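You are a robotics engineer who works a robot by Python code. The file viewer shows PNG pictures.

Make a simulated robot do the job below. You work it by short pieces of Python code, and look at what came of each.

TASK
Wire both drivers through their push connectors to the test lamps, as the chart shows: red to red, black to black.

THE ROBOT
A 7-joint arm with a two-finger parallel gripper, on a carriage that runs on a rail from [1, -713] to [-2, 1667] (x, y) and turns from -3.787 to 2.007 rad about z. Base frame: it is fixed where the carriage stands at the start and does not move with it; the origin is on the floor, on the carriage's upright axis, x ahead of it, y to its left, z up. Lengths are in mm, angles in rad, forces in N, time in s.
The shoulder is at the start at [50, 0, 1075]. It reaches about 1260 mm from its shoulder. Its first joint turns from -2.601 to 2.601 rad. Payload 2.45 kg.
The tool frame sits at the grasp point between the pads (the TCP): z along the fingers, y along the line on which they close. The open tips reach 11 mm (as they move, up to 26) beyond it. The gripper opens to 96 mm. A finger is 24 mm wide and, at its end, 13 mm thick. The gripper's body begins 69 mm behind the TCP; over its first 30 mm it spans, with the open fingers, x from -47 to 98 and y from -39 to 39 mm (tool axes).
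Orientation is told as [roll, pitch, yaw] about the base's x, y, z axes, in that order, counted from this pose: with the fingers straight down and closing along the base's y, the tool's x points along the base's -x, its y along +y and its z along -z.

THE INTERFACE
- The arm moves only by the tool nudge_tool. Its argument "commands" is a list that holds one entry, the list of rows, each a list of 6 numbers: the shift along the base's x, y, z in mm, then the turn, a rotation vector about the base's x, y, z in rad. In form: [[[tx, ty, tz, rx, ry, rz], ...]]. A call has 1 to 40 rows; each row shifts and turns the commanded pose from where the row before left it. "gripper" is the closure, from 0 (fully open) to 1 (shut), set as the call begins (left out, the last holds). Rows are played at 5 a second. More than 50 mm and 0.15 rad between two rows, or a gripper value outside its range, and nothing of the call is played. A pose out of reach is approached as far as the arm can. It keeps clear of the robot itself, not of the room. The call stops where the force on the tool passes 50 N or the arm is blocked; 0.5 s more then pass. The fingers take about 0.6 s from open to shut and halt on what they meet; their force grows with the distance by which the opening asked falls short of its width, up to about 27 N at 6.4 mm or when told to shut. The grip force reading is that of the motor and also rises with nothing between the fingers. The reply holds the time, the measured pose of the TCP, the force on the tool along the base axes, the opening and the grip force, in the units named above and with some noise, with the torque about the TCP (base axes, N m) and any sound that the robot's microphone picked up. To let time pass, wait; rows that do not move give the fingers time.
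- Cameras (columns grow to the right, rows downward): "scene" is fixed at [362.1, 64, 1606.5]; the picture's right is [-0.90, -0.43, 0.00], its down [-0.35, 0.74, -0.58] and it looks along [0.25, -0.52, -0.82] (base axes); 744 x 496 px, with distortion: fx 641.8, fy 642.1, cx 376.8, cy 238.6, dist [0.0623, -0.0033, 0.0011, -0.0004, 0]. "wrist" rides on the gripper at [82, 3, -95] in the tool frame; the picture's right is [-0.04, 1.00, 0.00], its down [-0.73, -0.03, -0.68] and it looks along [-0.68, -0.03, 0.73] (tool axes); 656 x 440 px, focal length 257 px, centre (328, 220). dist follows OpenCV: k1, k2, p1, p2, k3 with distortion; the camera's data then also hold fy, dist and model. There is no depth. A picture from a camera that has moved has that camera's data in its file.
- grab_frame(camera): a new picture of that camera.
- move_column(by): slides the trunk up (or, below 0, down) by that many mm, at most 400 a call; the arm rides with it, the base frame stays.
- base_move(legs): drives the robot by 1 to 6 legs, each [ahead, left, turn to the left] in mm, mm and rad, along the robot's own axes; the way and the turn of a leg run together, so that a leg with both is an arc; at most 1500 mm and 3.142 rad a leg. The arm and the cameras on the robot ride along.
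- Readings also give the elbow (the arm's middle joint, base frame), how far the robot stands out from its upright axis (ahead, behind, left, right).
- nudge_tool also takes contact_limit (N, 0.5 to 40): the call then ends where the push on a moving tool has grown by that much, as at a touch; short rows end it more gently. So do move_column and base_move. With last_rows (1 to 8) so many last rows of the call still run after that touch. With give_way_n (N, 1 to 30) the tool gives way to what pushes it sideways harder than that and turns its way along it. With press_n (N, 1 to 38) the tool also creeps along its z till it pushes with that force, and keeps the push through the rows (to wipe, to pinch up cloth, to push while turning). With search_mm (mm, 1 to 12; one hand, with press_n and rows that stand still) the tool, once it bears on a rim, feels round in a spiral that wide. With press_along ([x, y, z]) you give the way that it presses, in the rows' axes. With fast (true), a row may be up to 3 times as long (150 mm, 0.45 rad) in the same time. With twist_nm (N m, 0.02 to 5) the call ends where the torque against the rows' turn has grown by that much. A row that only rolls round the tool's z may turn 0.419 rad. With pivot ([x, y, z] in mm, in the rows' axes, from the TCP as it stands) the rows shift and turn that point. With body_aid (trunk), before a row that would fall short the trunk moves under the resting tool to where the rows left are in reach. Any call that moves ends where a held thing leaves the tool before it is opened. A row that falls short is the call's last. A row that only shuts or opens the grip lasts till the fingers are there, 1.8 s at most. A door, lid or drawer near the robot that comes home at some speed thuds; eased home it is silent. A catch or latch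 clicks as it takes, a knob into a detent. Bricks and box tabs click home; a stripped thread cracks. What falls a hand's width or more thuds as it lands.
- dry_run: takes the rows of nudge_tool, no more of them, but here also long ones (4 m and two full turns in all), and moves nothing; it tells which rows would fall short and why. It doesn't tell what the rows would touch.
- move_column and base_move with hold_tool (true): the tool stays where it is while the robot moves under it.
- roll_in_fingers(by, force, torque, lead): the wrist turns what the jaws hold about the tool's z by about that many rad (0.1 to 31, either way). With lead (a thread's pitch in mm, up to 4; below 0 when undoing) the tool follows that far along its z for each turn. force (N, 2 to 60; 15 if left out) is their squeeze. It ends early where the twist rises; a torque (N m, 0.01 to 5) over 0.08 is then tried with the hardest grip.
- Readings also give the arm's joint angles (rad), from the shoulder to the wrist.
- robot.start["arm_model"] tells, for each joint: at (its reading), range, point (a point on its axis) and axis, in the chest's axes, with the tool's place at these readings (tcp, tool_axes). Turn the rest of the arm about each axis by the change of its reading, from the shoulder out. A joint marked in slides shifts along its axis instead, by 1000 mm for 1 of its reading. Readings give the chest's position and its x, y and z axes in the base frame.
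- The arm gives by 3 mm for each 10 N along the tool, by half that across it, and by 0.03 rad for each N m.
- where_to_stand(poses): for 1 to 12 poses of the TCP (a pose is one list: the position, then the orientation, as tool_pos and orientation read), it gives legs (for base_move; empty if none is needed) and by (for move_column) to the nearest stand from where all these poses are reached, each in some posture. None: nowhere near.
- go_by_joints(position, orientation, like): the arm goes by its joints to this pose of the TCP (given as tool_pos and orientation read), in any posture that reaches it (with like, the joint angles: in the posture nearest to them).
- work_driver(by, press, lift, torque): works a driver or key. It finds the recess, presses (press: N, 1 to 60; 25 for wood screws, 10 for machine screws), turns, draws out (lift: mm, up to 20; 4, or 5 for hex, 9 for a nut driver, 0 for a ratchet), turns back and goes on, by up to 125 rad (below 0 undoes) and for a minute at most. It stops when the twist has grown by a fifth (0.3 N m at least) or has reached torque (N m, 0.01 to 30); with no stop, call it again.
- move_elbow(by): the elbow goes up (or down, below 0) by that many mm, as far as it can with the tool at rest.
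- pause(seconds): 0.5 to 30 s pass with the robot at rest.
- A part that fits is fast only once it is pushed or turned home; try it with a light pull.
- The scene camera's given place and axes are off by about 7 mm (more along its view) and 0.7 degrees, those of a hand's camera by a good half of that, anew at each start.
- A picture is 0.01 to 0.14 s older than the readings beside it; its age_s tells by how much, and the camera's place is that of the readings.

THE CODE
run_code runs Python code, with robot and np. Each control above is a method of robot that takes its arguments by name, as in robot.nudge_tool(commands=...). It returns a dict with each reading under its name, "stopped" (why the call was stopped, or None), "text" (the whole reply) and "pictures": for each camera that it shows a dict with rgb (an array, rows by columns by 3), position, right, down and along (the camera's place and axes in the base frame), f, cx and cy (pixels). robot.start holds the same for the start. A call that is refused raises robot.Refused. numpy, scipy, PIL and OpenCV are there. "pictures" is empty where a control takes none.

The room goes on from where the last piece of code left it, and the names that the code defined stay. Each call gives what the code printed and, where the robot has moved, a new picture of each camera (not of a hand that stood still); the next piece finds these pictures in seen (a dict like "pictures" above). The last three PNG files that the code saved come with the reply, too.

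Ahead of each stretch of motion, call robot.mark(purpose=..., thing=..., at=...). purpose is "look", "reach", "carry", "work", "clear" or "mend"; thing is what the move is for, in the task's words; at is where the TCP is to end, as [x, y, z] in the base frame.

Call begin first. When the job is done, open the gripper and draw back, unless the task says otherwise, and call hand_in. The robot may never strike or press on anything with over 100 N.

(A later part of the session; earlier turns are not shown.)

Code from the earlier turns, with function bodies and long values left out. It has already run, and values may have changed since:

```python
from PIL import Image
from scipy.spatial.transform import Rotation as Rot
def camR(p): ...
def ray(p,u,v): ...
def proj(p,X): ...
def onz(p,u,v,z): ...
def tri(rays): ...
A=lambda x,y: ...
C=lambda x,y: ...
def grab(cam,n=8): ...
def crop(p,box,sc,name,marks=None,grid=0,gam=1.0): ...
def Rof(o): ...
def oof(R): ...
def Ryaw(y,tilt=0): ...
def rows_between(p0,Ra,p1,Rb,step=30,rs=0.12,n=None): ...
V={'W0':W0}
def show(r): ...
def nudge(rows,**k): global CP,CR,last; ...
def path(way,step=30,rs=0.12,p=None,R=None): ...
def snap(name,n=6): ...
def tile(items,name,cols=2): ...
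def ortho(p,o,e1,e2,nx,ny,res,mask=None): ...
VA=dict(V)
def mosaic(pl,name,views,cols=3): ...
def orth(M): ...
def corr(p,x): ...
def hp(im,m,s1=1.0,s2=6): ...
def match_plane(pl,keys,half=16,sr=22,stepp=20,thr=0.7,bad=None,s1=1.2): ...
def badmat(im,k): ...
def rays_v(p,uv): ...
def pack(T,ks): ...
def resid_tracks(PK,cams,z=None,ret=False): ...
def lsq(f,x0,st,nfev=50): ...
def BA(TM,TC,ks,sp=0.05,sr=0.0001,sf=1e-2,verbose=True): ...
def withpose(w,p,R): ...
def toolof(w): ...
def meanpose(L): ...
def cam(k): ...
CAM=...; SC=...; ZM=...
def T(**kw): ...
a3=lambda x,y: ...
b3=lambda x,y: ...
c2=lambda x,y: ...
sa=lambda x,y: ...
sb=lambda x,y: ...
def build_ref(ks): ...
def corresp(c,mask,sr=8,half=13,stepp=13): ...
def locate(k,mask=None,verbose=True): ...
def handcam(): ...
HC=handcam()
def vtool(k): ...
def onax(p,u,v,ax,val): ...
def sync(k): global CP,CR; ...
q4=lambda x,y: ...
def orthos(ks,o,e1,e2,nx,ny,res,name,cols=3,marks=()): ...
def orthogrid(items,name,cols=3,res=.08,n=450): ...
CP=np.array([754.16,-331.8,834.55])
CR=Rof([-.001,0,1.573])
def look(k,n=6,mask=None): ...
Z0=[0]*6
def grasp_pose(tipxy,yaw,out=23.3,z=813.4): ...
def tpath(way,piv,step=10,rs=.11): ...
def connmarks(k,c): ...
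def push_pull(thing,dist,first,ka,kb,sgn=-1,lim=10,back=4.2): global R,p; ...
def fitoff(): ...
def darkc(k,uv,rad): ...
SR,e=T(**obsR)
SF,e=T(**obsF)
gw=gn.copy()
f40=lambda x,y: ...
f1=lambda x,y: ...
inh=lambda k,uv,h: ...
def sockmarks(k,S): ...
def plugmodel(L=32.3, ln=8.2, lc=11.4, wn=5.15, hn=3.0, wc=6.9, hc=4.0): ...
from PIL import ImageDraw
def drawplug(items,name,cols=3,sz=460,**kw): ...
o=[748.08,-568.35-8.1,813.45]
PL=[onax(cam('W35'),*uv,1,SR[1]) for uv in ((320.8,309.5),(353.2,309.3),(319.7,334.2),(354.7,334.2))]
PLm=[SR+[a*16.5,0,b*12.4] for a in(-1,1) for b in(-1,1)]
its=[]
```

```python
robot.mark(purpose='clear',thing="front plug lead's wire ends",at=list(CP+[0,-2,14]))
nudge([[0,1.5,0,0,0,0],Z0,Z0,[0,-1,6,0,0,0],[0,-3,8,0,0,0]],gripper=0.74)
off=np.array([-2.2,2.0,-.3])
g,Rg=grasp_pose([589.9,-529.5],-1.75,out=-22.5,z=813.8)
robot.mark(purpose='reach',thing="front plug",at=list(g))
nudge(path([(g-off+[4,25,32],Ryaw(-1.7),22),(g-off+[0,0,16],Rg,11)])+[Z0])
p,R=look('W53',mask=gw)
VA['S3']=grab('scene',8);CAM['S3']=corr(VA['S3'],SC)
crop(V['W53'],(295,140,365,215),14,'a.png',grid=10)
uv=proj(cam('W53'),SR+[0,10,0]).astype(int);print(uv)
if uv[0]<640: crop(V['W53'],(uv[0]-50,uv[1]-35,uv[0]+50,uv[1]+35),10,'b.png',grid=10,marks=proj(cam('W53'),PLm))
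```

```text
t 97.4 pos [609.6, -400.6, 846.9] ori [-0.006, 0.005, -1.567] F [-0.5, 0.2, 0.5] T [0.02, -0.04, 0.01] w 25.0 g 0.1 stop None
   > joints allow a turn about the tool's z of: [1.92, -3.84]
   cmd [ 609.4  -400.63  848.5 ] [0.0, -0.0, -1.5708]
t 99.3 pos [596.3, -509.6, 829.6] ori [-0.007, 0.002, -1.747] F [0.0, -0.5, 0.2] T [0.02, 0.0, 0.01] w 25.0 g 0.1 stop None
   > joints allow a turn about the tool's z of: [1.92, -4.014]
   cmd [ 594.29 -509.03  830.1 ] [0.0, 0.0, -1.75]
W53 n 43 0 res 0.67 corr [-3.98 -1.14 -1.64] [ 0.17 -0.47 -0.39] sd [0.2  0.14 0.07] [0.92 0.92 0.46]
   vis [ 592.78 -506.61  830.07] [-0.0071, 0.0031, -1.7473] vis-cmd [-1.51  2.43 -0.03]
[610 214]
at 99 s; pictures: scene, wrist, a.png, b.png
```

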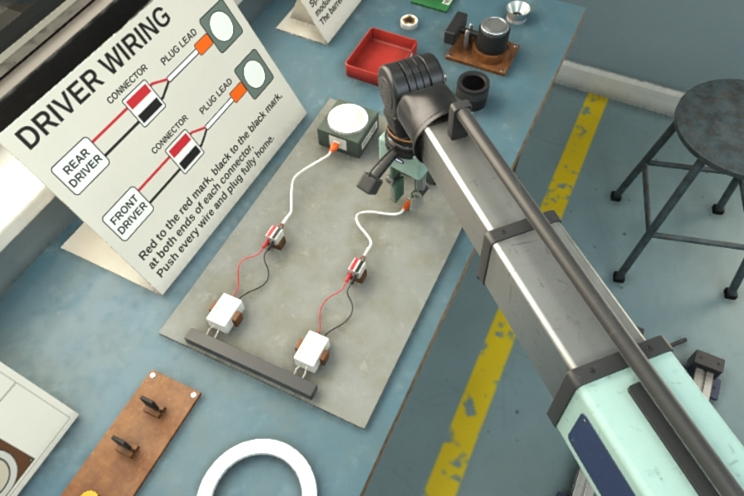

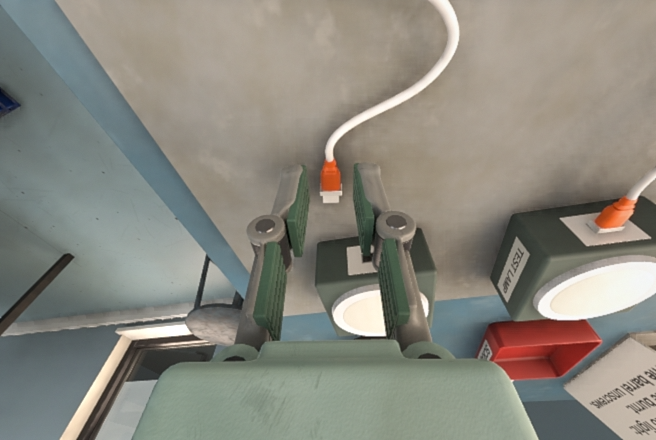

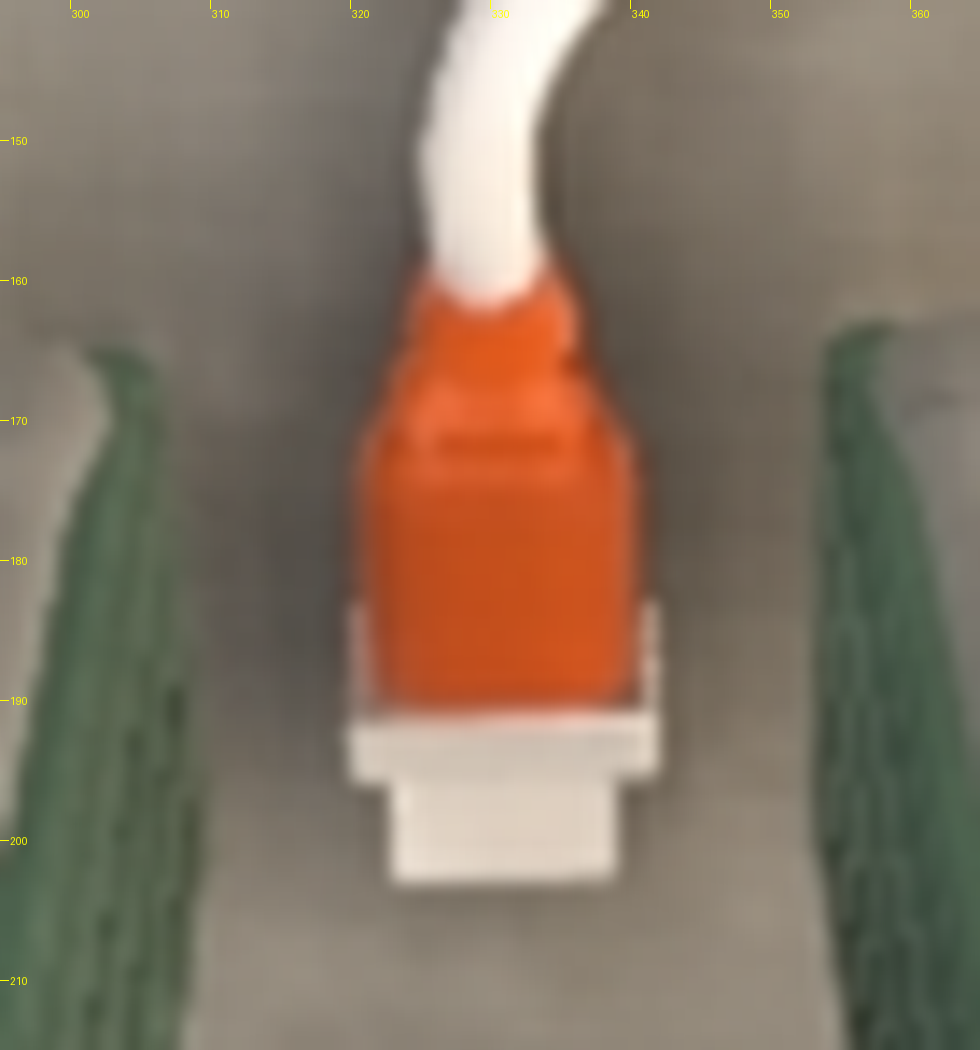

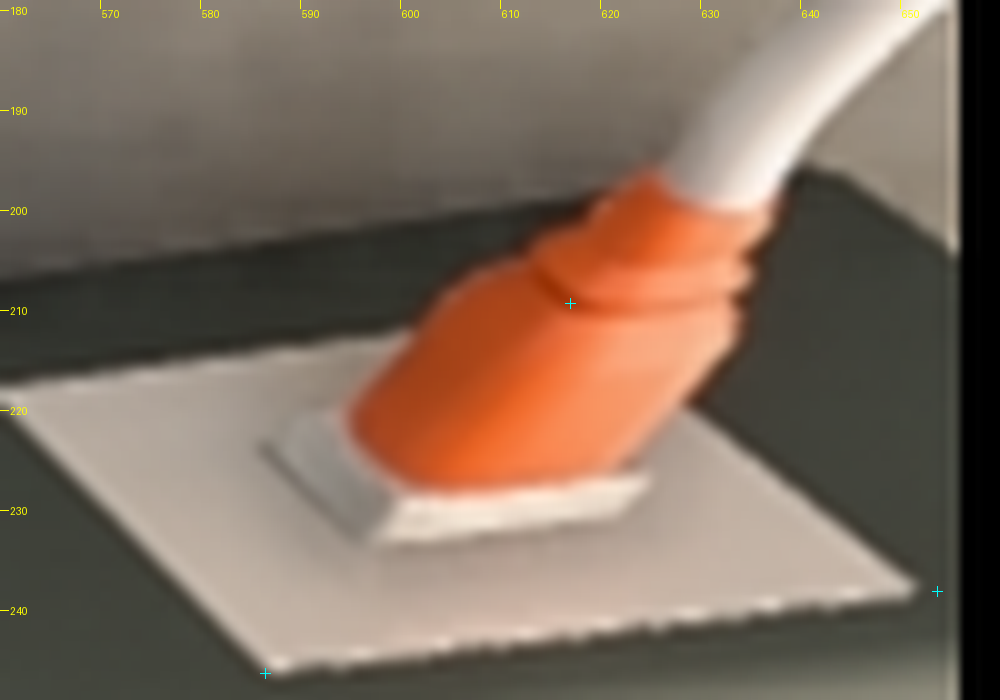

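```python
MP=np.array([[0,5.15,3],[0,-5.15,3],[8.2,6.9,4],[8.2,-6.9,4],[11.4,6.9,4],[11.4,-6.9,4],[32.3,0,2.3]])
def fitplug(k,U,x0):
    def f(x):
        Rp=Rot.from_euler('yz',[-x[4],x[3]]).as_matrix()
        low=min((x[:3]+Rp@q)[2] for q in np.array([[0,0,-3],[8.2,0,-4]]))
        return np.r_[(proj(cam(k),x[:3]+MP@Rp.T)-U).ravel()/.3,(low-ZM)/.1]
    o,sd=lsq(f,x0,[1e-3]*3+[1e-5]*2);print('plug',o.x[:3],np.round(o.x[3:],3).tolist(),'sd',sd,'res',(o.fun[:-1]*.3).round(1));return o.x
px=fitplug('W53',np.array([(322.8,203.2),(339.1,203.0),(320.0,196.0),(342.2,195.5),(319.8,191.4),(342.2,190.6),(329.6,162.3)]),[590,-529.5,ZM+3,1.39,.11])
th=R.T@(px[:3]-p);print(th,'yaw diff',px[3]-np.pi-oof(R)[2])
d=R@np.array([th[0]+22.7,th[1]-1.75,0]);d[2]=813.6-p[2];dy=float(np.clip(px[3]-np.pi-oof(R)[2],-.03,.03))
if np.linalg.norm(d[:2])<4:
  r=nudge([list(d*[.5,.5,.45])+[0,0,dy/2],list(d*[.5,.5,.35])+[0,0,dy/2],list(d*[0,0,.2])+[0]*3,Z0])
  p,R=look('W54',mask=gw)
  if abs(r['force'][2])<2.5 and p[2]<814.8:
    r=nudge([Z0]*4,gripper=1.0)
    p,R=look('W55')
    tile([(V['W54'],(295,150,365,235),10),(V['W55'],(295,150,365,235),10)],'a.png')
```

```text
plug [ 589.76 -529.85  792.53] [1.385, 0.14] sd [0.1  0.18 0.1  0.01 0.01] res [ 0.5  0.1  0.1 -0.  -0.1 -0.5 -0.2 -0.5 -0.3  0.4 -0.2  0.7  0.2 -0.1]
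[-23.53   1.37  37.46] yaw diff -0.008963277782508161
t 100.4 pos [594.8, -510.8, 811.9] ori [-0.007, 0.002, -1.756] F [1.0, 0.0, 0.3] T [-0.01, 0.0, 0.03] w 25.0 g 0.1 stop None
   > joints allow a turn about the tool's z of: [1.92, -4.014]
   cmd [ 593.77 -509.78  813.63] [0.0, 0.0, -1.759]
W54 n 39 0 res 0.78 corr [-2.52 -0.65 -1.87] [-1.54 -4.4  -1.21] sd [0.19 0.13 0.07] [0.97 0.95 0.42]
   vis [ 592.18 -507.29  814.2 ] [-0.0106, 0.0009, -1.758] vis-cmd [-1.59  2.49  0.58]
t 101.7 pos [594.8, -510.9, 811.8] ori [-0.007, 0.002, -1.756] F [-0.1, 0.6, 1.1] T [0.01, 0.01, -0.01] w 13.3 g 26.6 stop None
   > mean force: [-0.05, -0.18, -0.23]
   > joints allow a turn about the tool's z of: [1.92, -4.014]
   cmd [ 593.77 -509.78  813.63] [0.0, 0.0, -1.759]
W55 n 45 0 res 0.78 corr [-2.89 -0.66 -1.9 ] [-1.27 -3.19 -1.02] sd [0.17 0.11 0.06] [0.8  0.86 0.38]
   vis [ 591.98 -507.23  814.1 ] [-0.0096, 0.0011, -1.7574] vis-cmd [-1.79  2.54  0.47]
at 102 s; pictures: scene, wrist, a.png
```

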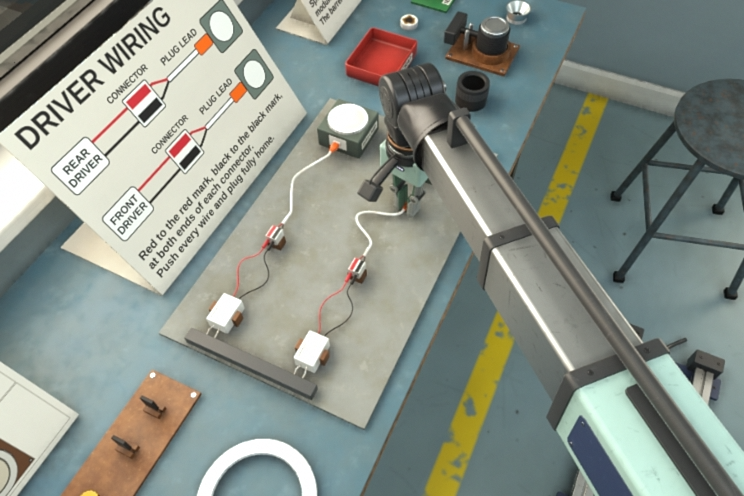

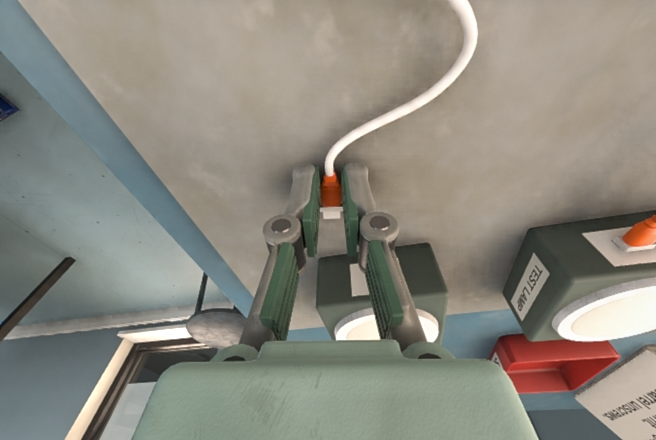

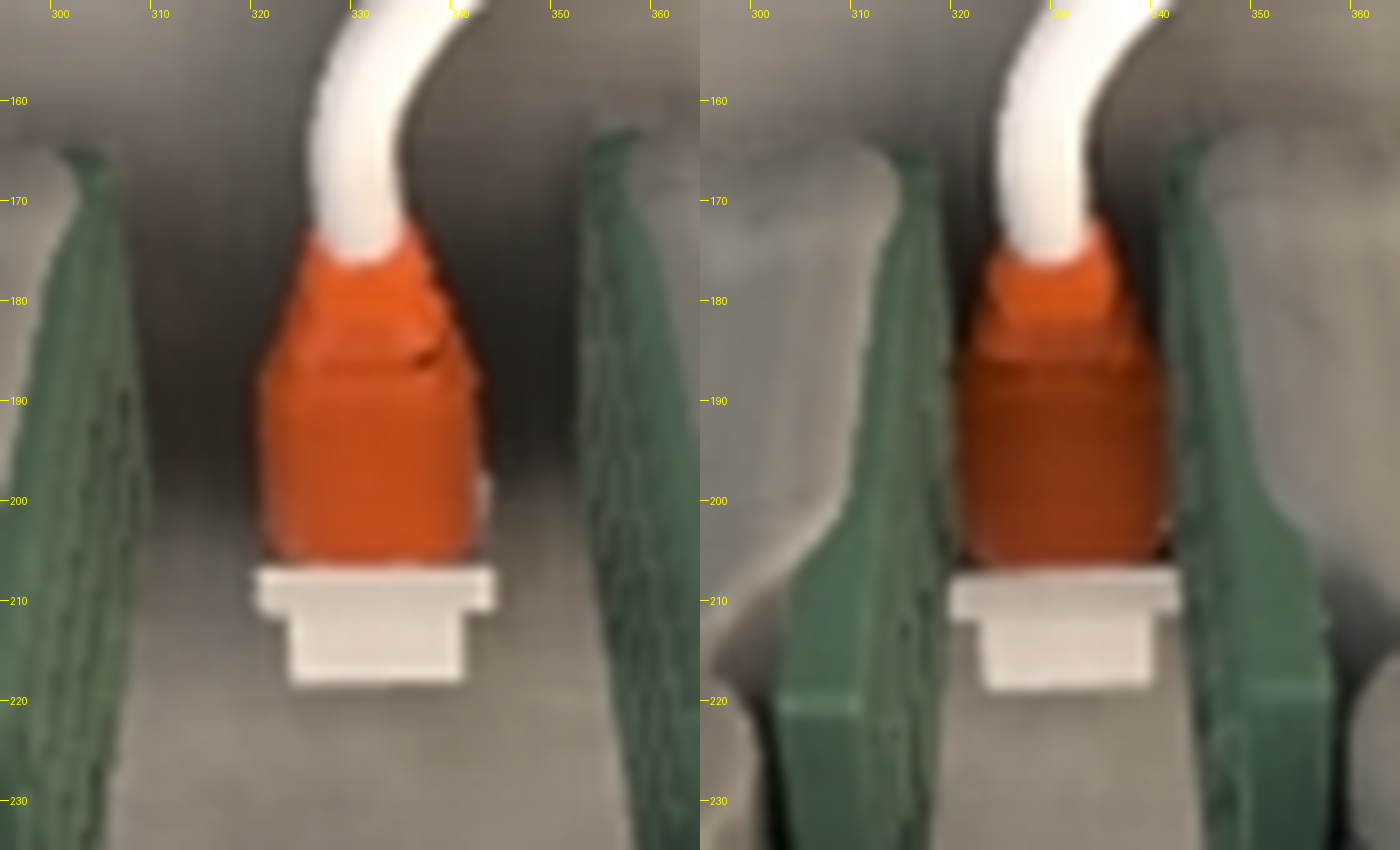

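```python
U=np.array([(323.3,219.1),(340.5,218.7),(319.9,212.0),(343.2,211.3),(319.8,207.3),(343.2,206.5),(329.6,176.7)])
def fitinhand(U,zn):
    def f(x):
        Rp=Rot.from_euler('yz',[-x[3],x[2]]).as_matrix();F=np.diag([1,-1,-1.])
        return (proj(HC,np.r_[x[:2],zn]+MP@Rp.T@F)-U).ravel()
    o,sd=lsq(f,[-22.5,1.7,0,.13],[1e-3]*2+[1e-5]*2);print(np.round(o.x,3).tolist(),o.fun.round(1));return o.x
hx=fitinhand(U,21.15);TIP=np.r_[hx[:2],21.15]
RP=np.diag([1,-1,-1.])@Rot.from_euler('yz',[-hx[3],hx[2]]).as_matrix()   # plug axes in tool
Rt=Rot.from_euler('z',np.pi/2).as_matrix()@RP.T;print(oof(Rt))
MPT=TIP+MP@RP.T
st=np.array([SF[0],SF[1]+5,813.5]);off=np.array([-2.0,2.0,.1]);t0=CP+CR@TIP
Rm=Rot.from_rotvec(.8*Rot.from_matrix(Rt@CR.T).as_rotvec()).as_matrix()@CR
robot.mark(purpose='carry',thing="front plug",at=list(st-Rt@TIP))
r=nudge(tpath([(t0+[2,-3,12],Ryaw(-1.74),7),(st-off+[-3,11,0],Rm,10),(st-off,Rt,6)],TIP)+[Z0])
p,R=look('W56');print('tip',p+R@TIP,'goal',st,'axis',R@RP[:,0])
crop(V['W56'],(290,165,375,255),12,'a.png',grid=10,marks=list(proj(HC,MPT))+sockmarks('W56',SF)+[proj(cam('W56'),SF+[0,0,12.4])])
```

```text
[-22.735, 1.727, 0.004, 0.125] [ 0.1  0.3  0.1  0.1 -0.4 -0.5  0.4 -0.6 -0.7  0.4  0.3  0.4  0.1 -0. ]
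[ 0.   -0.12 -1.57]
t 103.6 pos [610.5, -541.2, 830.5] ori [-0.007, -0.124, -1.575] F [0.1, 0.5, -0.8] T [0.0, -0.02, 0.0] w 13.3 g 27.6 stop None
   > joints allow a turn about the tool's z of: [2.094, -3.84]
   cmd [ 609.36 -540.22  831.55] [0.0005, -0.125, -1.575]
W56 n 42 0 res 0.57 corr [-3.46 -1.08 -2.05] [-1.59  0.43  0.29] sd [0.22 0.19 0.07] [1.31 1.03 0.53]
   vis [ 607.28 -538.03  831.37] [-0.0069, -0.125, -1.5757] vis-cmd [-2.08  2.19 -0.18]
tip [ 608.74 -563.23  813.21] goal [ 608.99 -563.42  813.5 ] axis [0. 1. 0.]
at 104 s; pictures: scene, wrist, a.png
```

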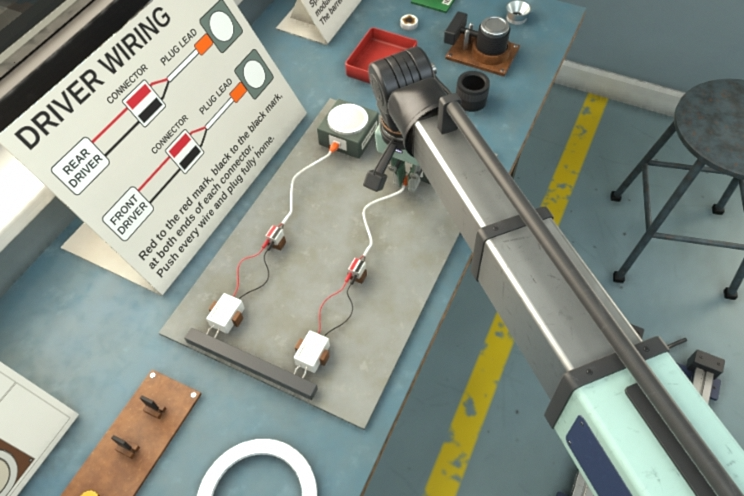

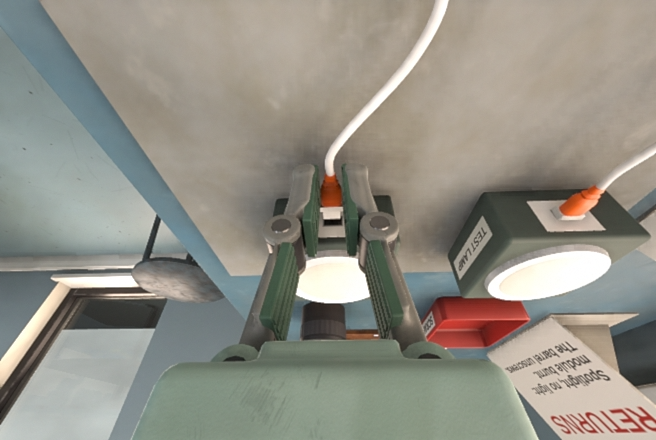

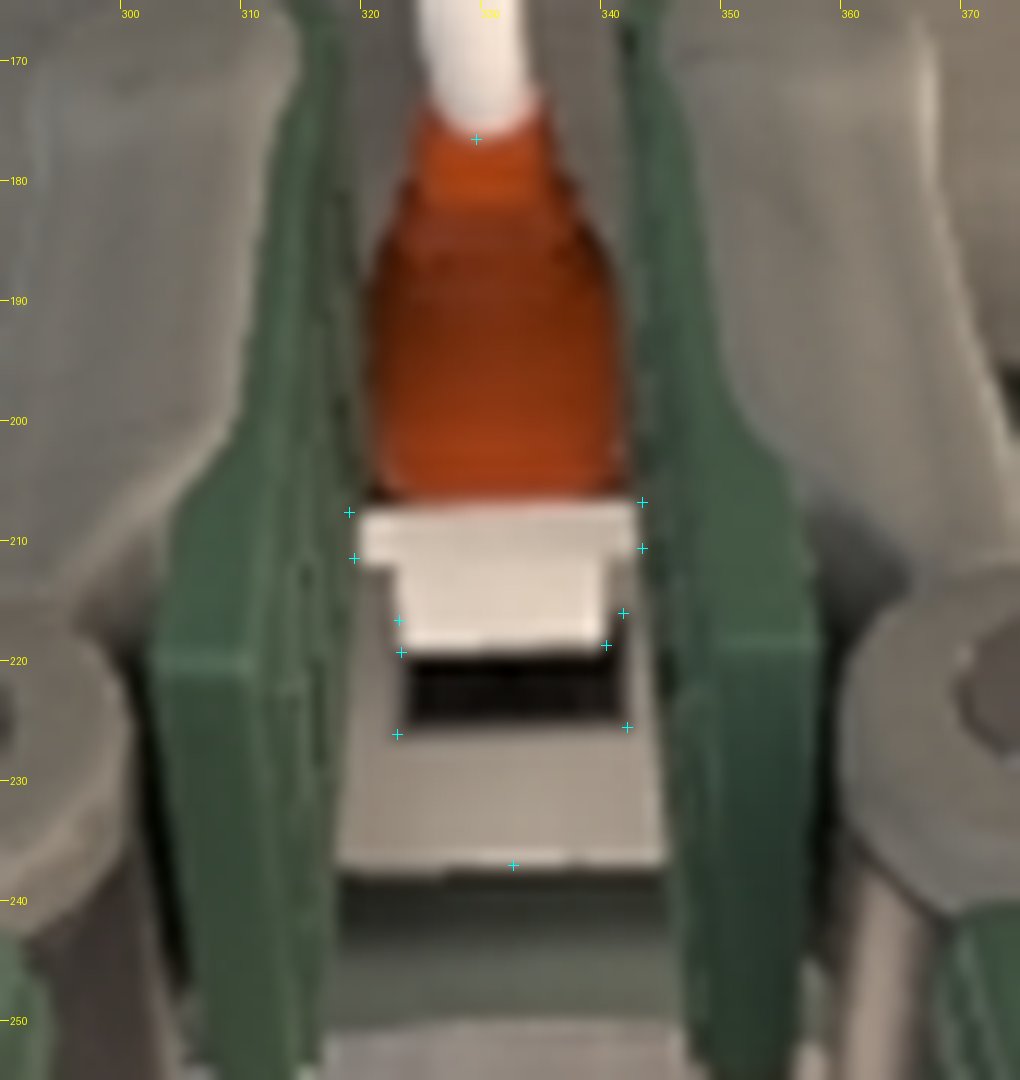

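```python
t=p+R@TIP
push_pull("front plug",t[1]+576.3+4.9,(.35,.25),'W57','W58',sgn=-1,lim=15,back=6.6)
tile([(V['W45'],(295,165,365,250),9),(V['W57'],(295,165,365,250),9,dict(grid=10,marks=list(proj(HC,MPT))))],'b.png')
uv=proj(cam('W57'),SR+[0,10,0]).astype(int)
crop(V['W57'],(uv[0]-50,uv[1]-35,uv[0]+50,uv[1]+35),10,'c.png',grid=10,marks=proj(cam('W57'),PLm))
```

```text
t 106.3 pos [611.6, -553.5, 831.0] ori [-0.007, -0.115, -1.574] F [-0.2, 12.3, -0.4] T [0.27, 0.0, 0.01] w 13.3 g 27.1 stop None
   > joints allow a turn about the tool's z of: [2.094, -3.84]
   > heard: snap
   cmd [ 609.71 -558.18  831.8 ] [0.0005, -0.125, -1.575]
W57 n 35 0 res 0.82 corr [-3.68 -0.03 -1.48] [ 3.05 -1.02 -0.78] sd [0.19 0.19 0.08] [1.34 0.94 0.57]
   vis [ 607.39 -551.72  831.87] [-0.0081, -0.1103, -1.5746] vis-cmd [-2.32  6.46  0.07]
tip [ 608.85 -576.65  813.34]
t 107.4 pos [611.5, -553.2, 830.7] ori [-0.006, -0.126, -1.575] F [0.9, -3.9, -0.2] T [-0.01, -0.02, 0.07] w 13.3 g 27.0 stop None
   > mean force: [1.66, -0.85, -0.22]
   > joints allow a turn about the tool's z of: [2.094, -3.84]
   cmd [ 609.71 -551.58  831.8 ] [0.0005, -0.125, -1.575]
W58 n 36 0 res 0.54 corr [-3.74  0.07 -2.19] [ 2.72 -0.06 -1.42] sd [0.18 0.18 0.08] [1.27 0.88 0.52]
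   vis [ 607.36 -551.49  831.49] [-0.0073, -0.1228, -1.5742] vis-cmd [-2.35  0.09 -0.31]
tip [ 608.85 -576.65  813.27]
at 107 s; pictures: scene, wrist, a.png, b.png, c.png
```

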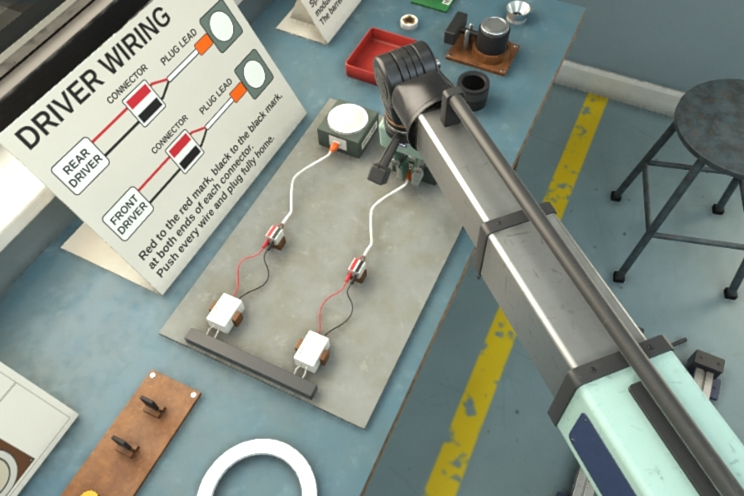

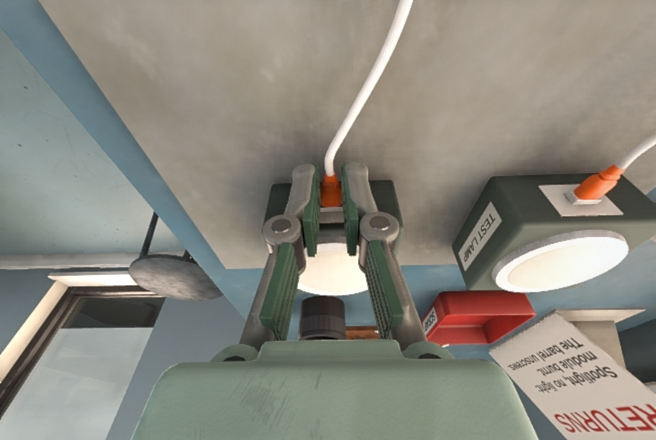

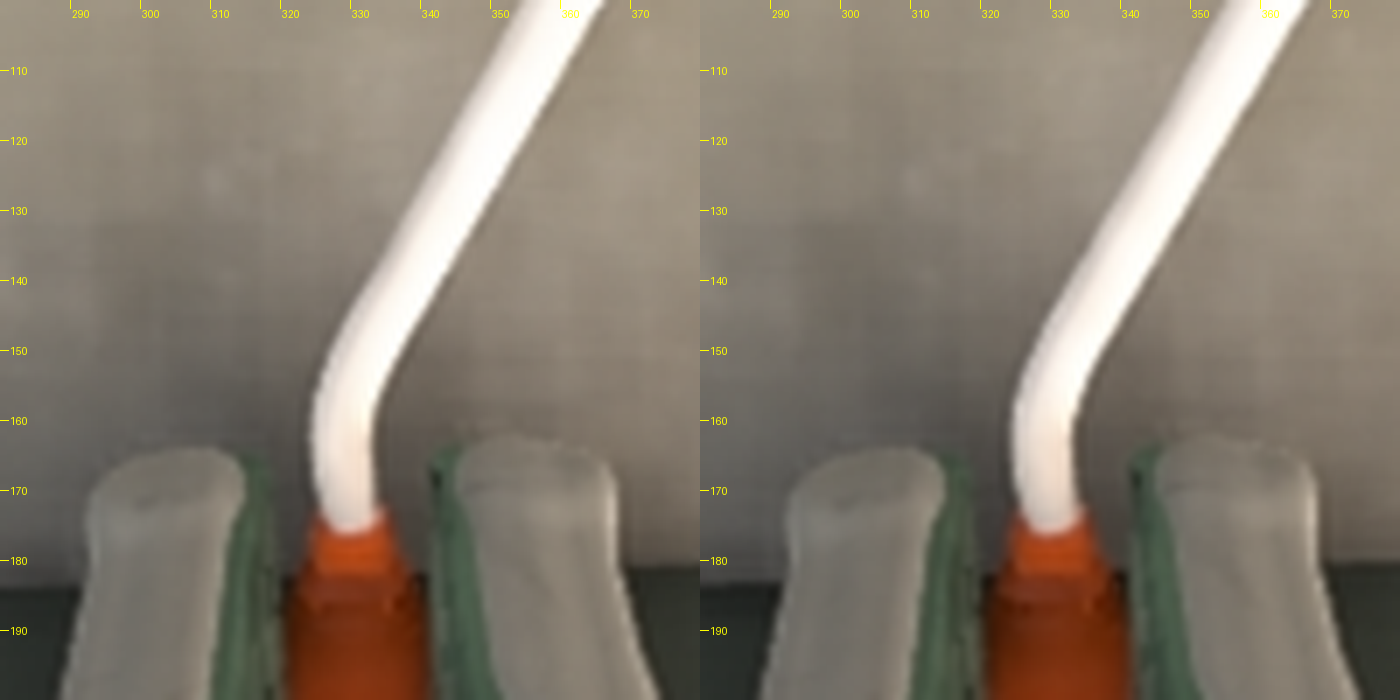

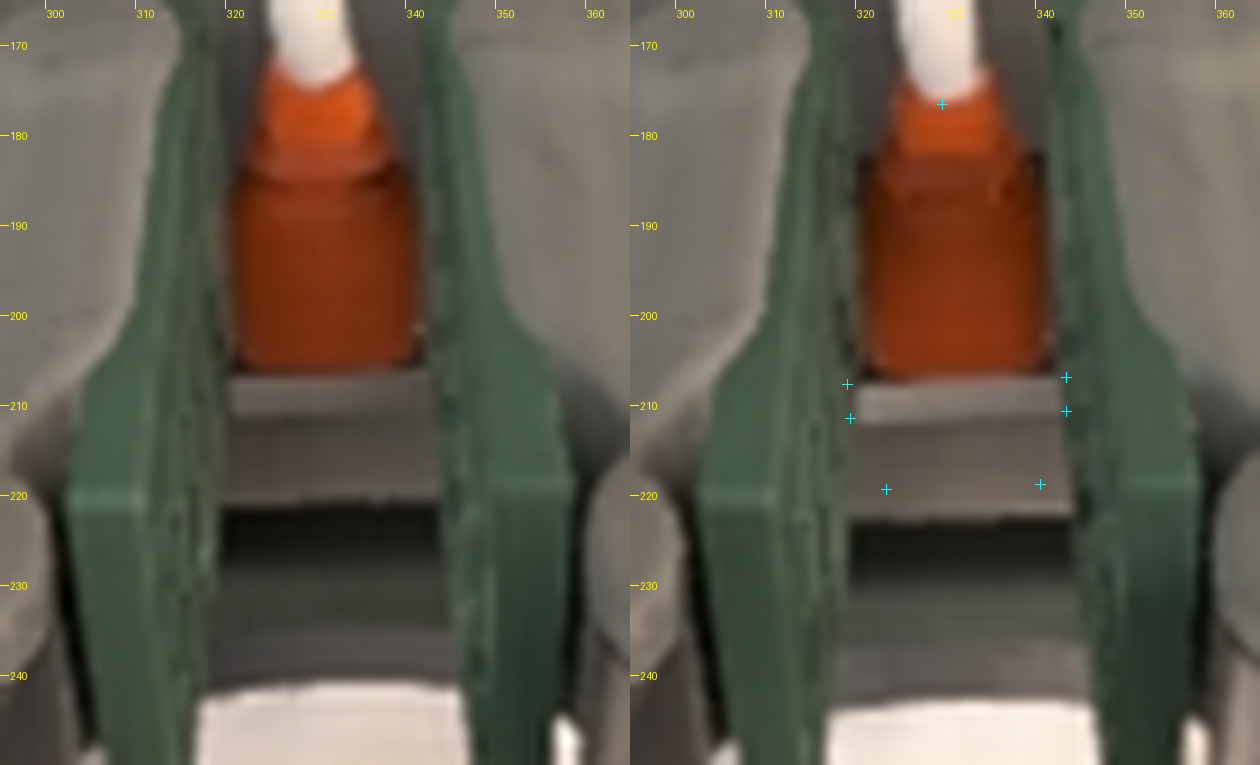

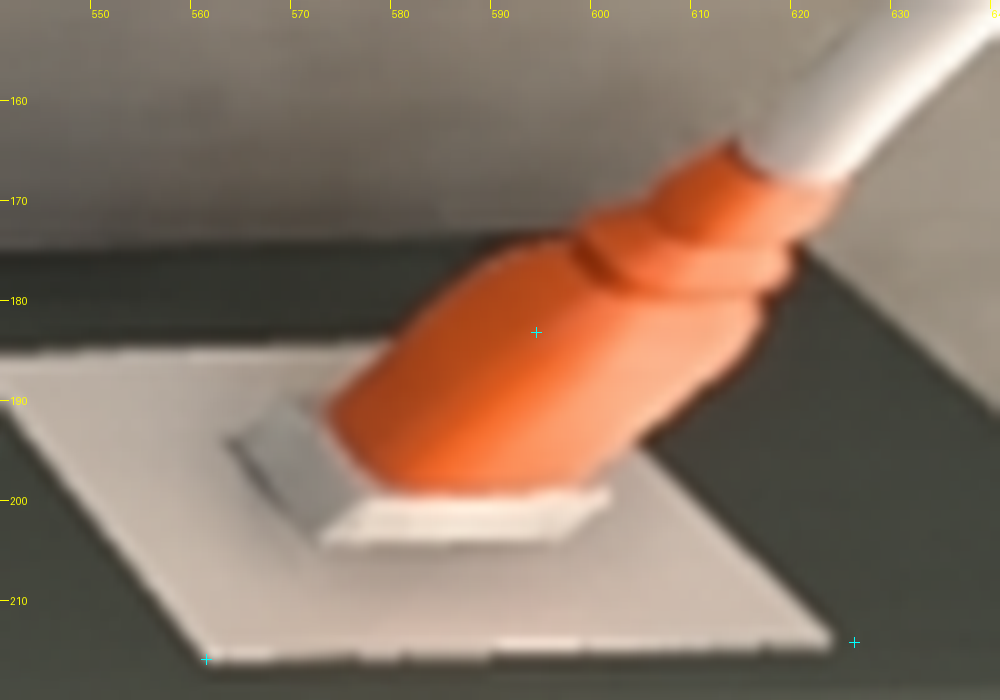

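```python
f57=lambda x,y:(uv[0]-50+x/10,uv[1]-35+y/10);f53=lambda x,y:(560+x/10,179+y/10)
# model y+ is base -x for a plug whose cable points to +y
obs=[('W57',f57(316,546),[8.2,6.9,4]),('W57',f57(562,542),[8.2,-6.9,4]),('W57',f57(372,497),[11.4,6.9,4]),('W57',f57(616,490),[11.4,-6.9,4]),('W57',f57(793,160),[32.3,0,0]),
('W53',f53(372,545),[8.2,6.9,4]),('W53',f53(618,517),[8.2,-6.9,4]),('W53',f53(407,497),[11.4,6.9,4]),('W53',f53(655,471),[11.4,-6.9,4]),('W53',f53(722,186),[32.3,0,0]),
('W49',(486.3,324.2),[9.8,0,4]),('W52',(480.6,330.9),[9.8,0,4]),('W49',(495.6,311),[32.3,0,0]),('W46',(559.8,322.8),[32.3,0,0])]
def f(x):
    Rp=Rot.from_euler('yz',[-x[4],x[3]]).as_matrix()
    return np.r_[np.concatenate([proj(cam(k),x[:3]+Rp@q)-u for k,u,q in obs])/.6,(x[0]-748.15)/.2,(x[3]-np.pi/2)/.01]
o,sd=lsq(f,[748.1,-576,813,1.57,.1],[1e-3]*3+[1e-5]*2);print(o.x[:3],np.round(o.x[3:],3).tolist(),sd,(o.fun*.6).round(1))
Rp=Rot.from_euler('yz',[-o.x[4],o.x[3]]).as_matrix();print('collar front top/axis/bottom gap',[(o.x[:3]+Rp@[8.2,0,h])[1]-SR[1] for h in (4,0,-4)])
hx=fitinhand(np.array([(323.3,218.3),(340.7,218.1),(319.9,211.2),(343.2,210.8),(319.8,206.6),(343.2,206.0),(329.6,175.2)]),21.0)
p5,R5=vtool('W45');print('rear nose end in grip',p5+R5@np.r_[hx[:2],21.0])
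```

```text
[ 748.25 -575.5   812.96] [1.551, 0.115] [0.18 0.21 0.22 0.01 0.01] [-0.1 -0.8  1.  -0.7 -1.2  0.5  0.6  0.8  0.2  0.  -1.1 -0.4  1.  -0.7 -1.4  1.1  0.9  0.5 -0.5  0.1 -0.   0.  -0.3  0.2  0.1 -0.4  0.4 -0.2  0.3
 -1.2]
collar front top/axis/bottom gap [np.float64(0.5058090417780932), np.float64(0.9637613395489097), np.float64(1.42171363731984)]
[-22.205, 1.751, 0.003, 0.112] [ 0.1  0.5 -0.1  0.2 -0.4 -0.4  0.4 -0.8 -0.7  0.3  0.4  0.1  0.2  0.2]
rear nose end in grip [ 748.15 -575.92  812.65]
at 107 s; pictures: none, as the robot has not moved
```

```python
orthogrid([('W33',(748,-340,813.45)),('W35',(748,-340,813.45)),('W27',(748,-340,813.45)),('W48',(609,-340,813.45)),('W52',(609,-340,813.45)),('W33',(609,-340,813.45))],'a.png',res=.07)
tile([(V['W52'],(585,95,656,175),9),(V['W33'],(65,160,145,240),9),(V['W30'],(205,75,245,130),13),(V['W48'],(415,45,490,100),9)],'b.png')
```

```text
at 107 s; pictures: a.png, b.png
```

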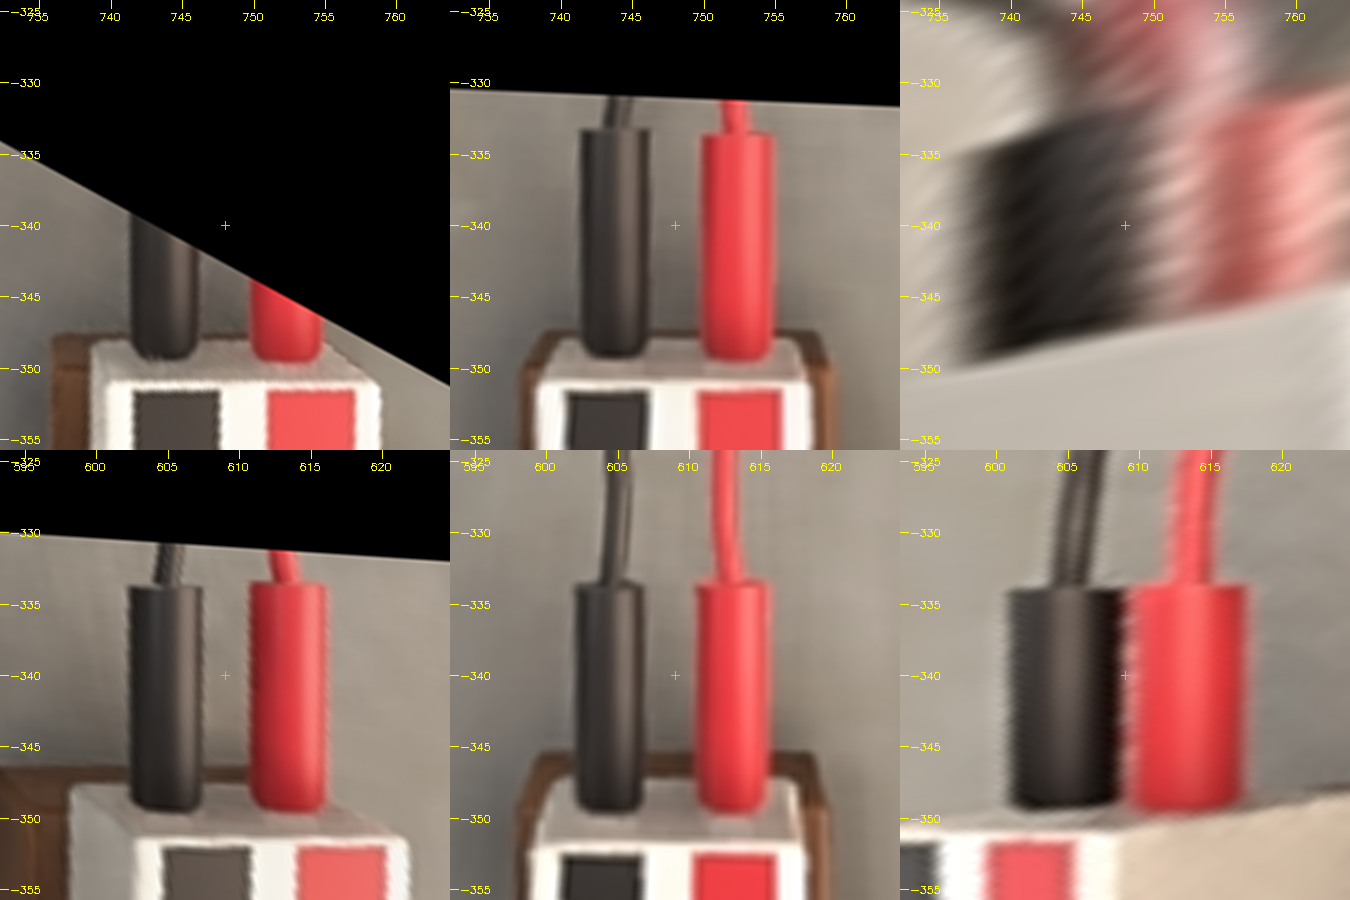

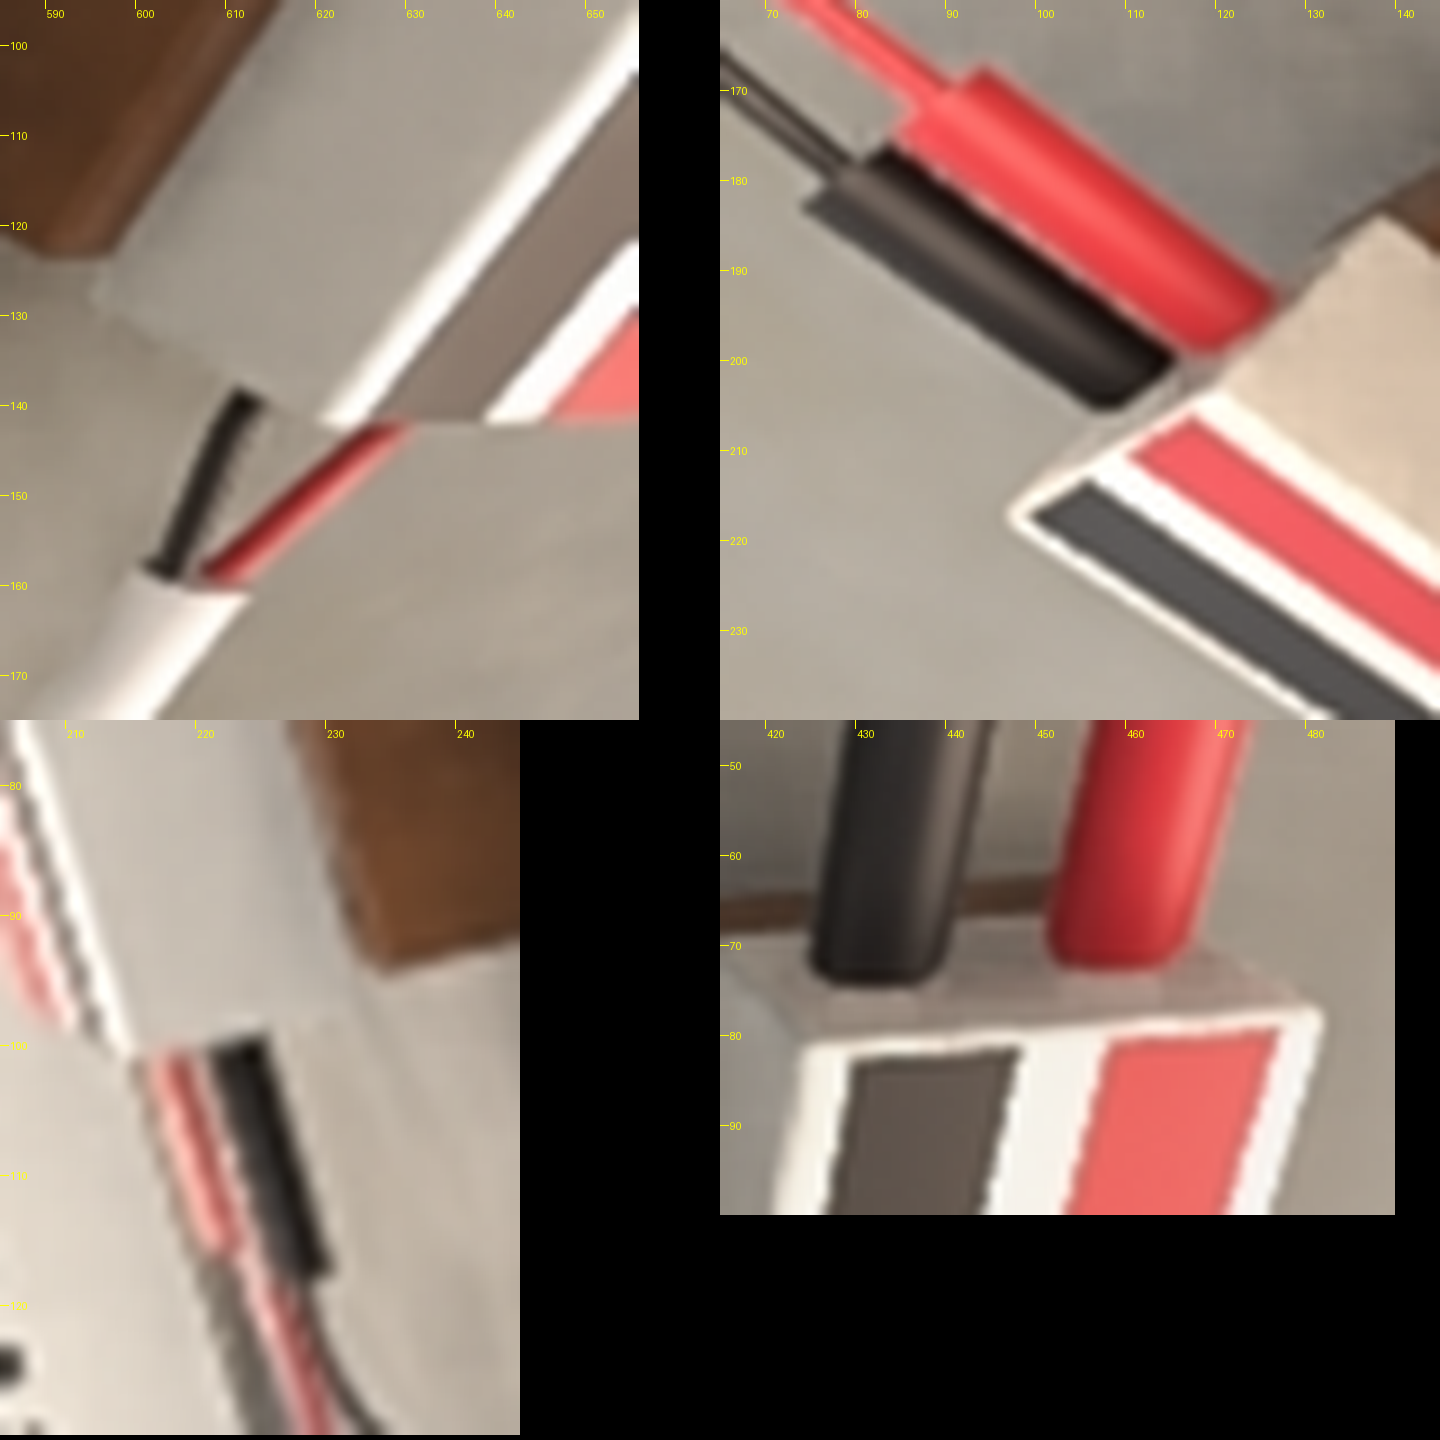

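```python
robot.mark(purpose='clear',thing="front plug",at=list(CP+[0,4,17]))
nudge([[0,-1.4,0,0,0,0],Z0,Z0,[0,2,7,0,0,0],[0,3.5,10,0,0,0]],gripper=0.76)
Rg=Ryaw(-1.5827);gc=np.array([749.6,-554.8,834.4])
robot.mark(purpose='mend',thing="rear plug",at=list(gc))
nudge(path([(CP+[14,1,4],CR,15),(gc+[-14,5,21],Rg,28),(gc+[0,2.5,12],Rg,9)])+[Z0])
p,R=look('W59',mask=gw);print('nose in hand',R.T@(np.array([748.2,-575.6,812.9])-p))
tile([(V['W59'],(290,140,375,235),8),(V['W59'],(50,140,160,250),7)],'a.png')
```

```text
t 108.9 pos [610.6, -548.2, 846.9] ori [-0.005, -0.127, -1.573] F [0.7, 0.2, 0.4] T [-0.02, -0.01, 0.0] w 22.8 g 0.3 stop None
   > joints allow a turn about the tool's z of: [2.094, -3.84]
   cmd [ 609.71 -547.48  848.8 ] [0.0005, -0.125, -1.575]
t 110.8 pos [750.4, -553.1, 845.6] ori [-0.006, 0.0, -1.582] F [0.5, 0.1, -0.4] T [0.0, 0.05, -0.02] w 22.8 g 0.1 stop None
   > joints allow a turn about the tool's z of: [2.094, -3.84]
   cmd [ 749.6 -552.3  846.4] [0.0, 0.0, -1.5827]
W59 n 12 29 res 0.31 corr [-4.82 -1.93 -1.99] [-1.64  0.95  2.45] sd [0.1  0.14 0.05] [0.76 0.44 0.41]
   vis [ 746.02 -549.87  845.8 ] [-0.0035, -0.0018, -1.5821] vis-cmd [-3.58  2.43 -0.6 ]
nose in hand [-25.64   2.58  32.93]
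at 111 s; pictures: scene, wrist, a.png
```

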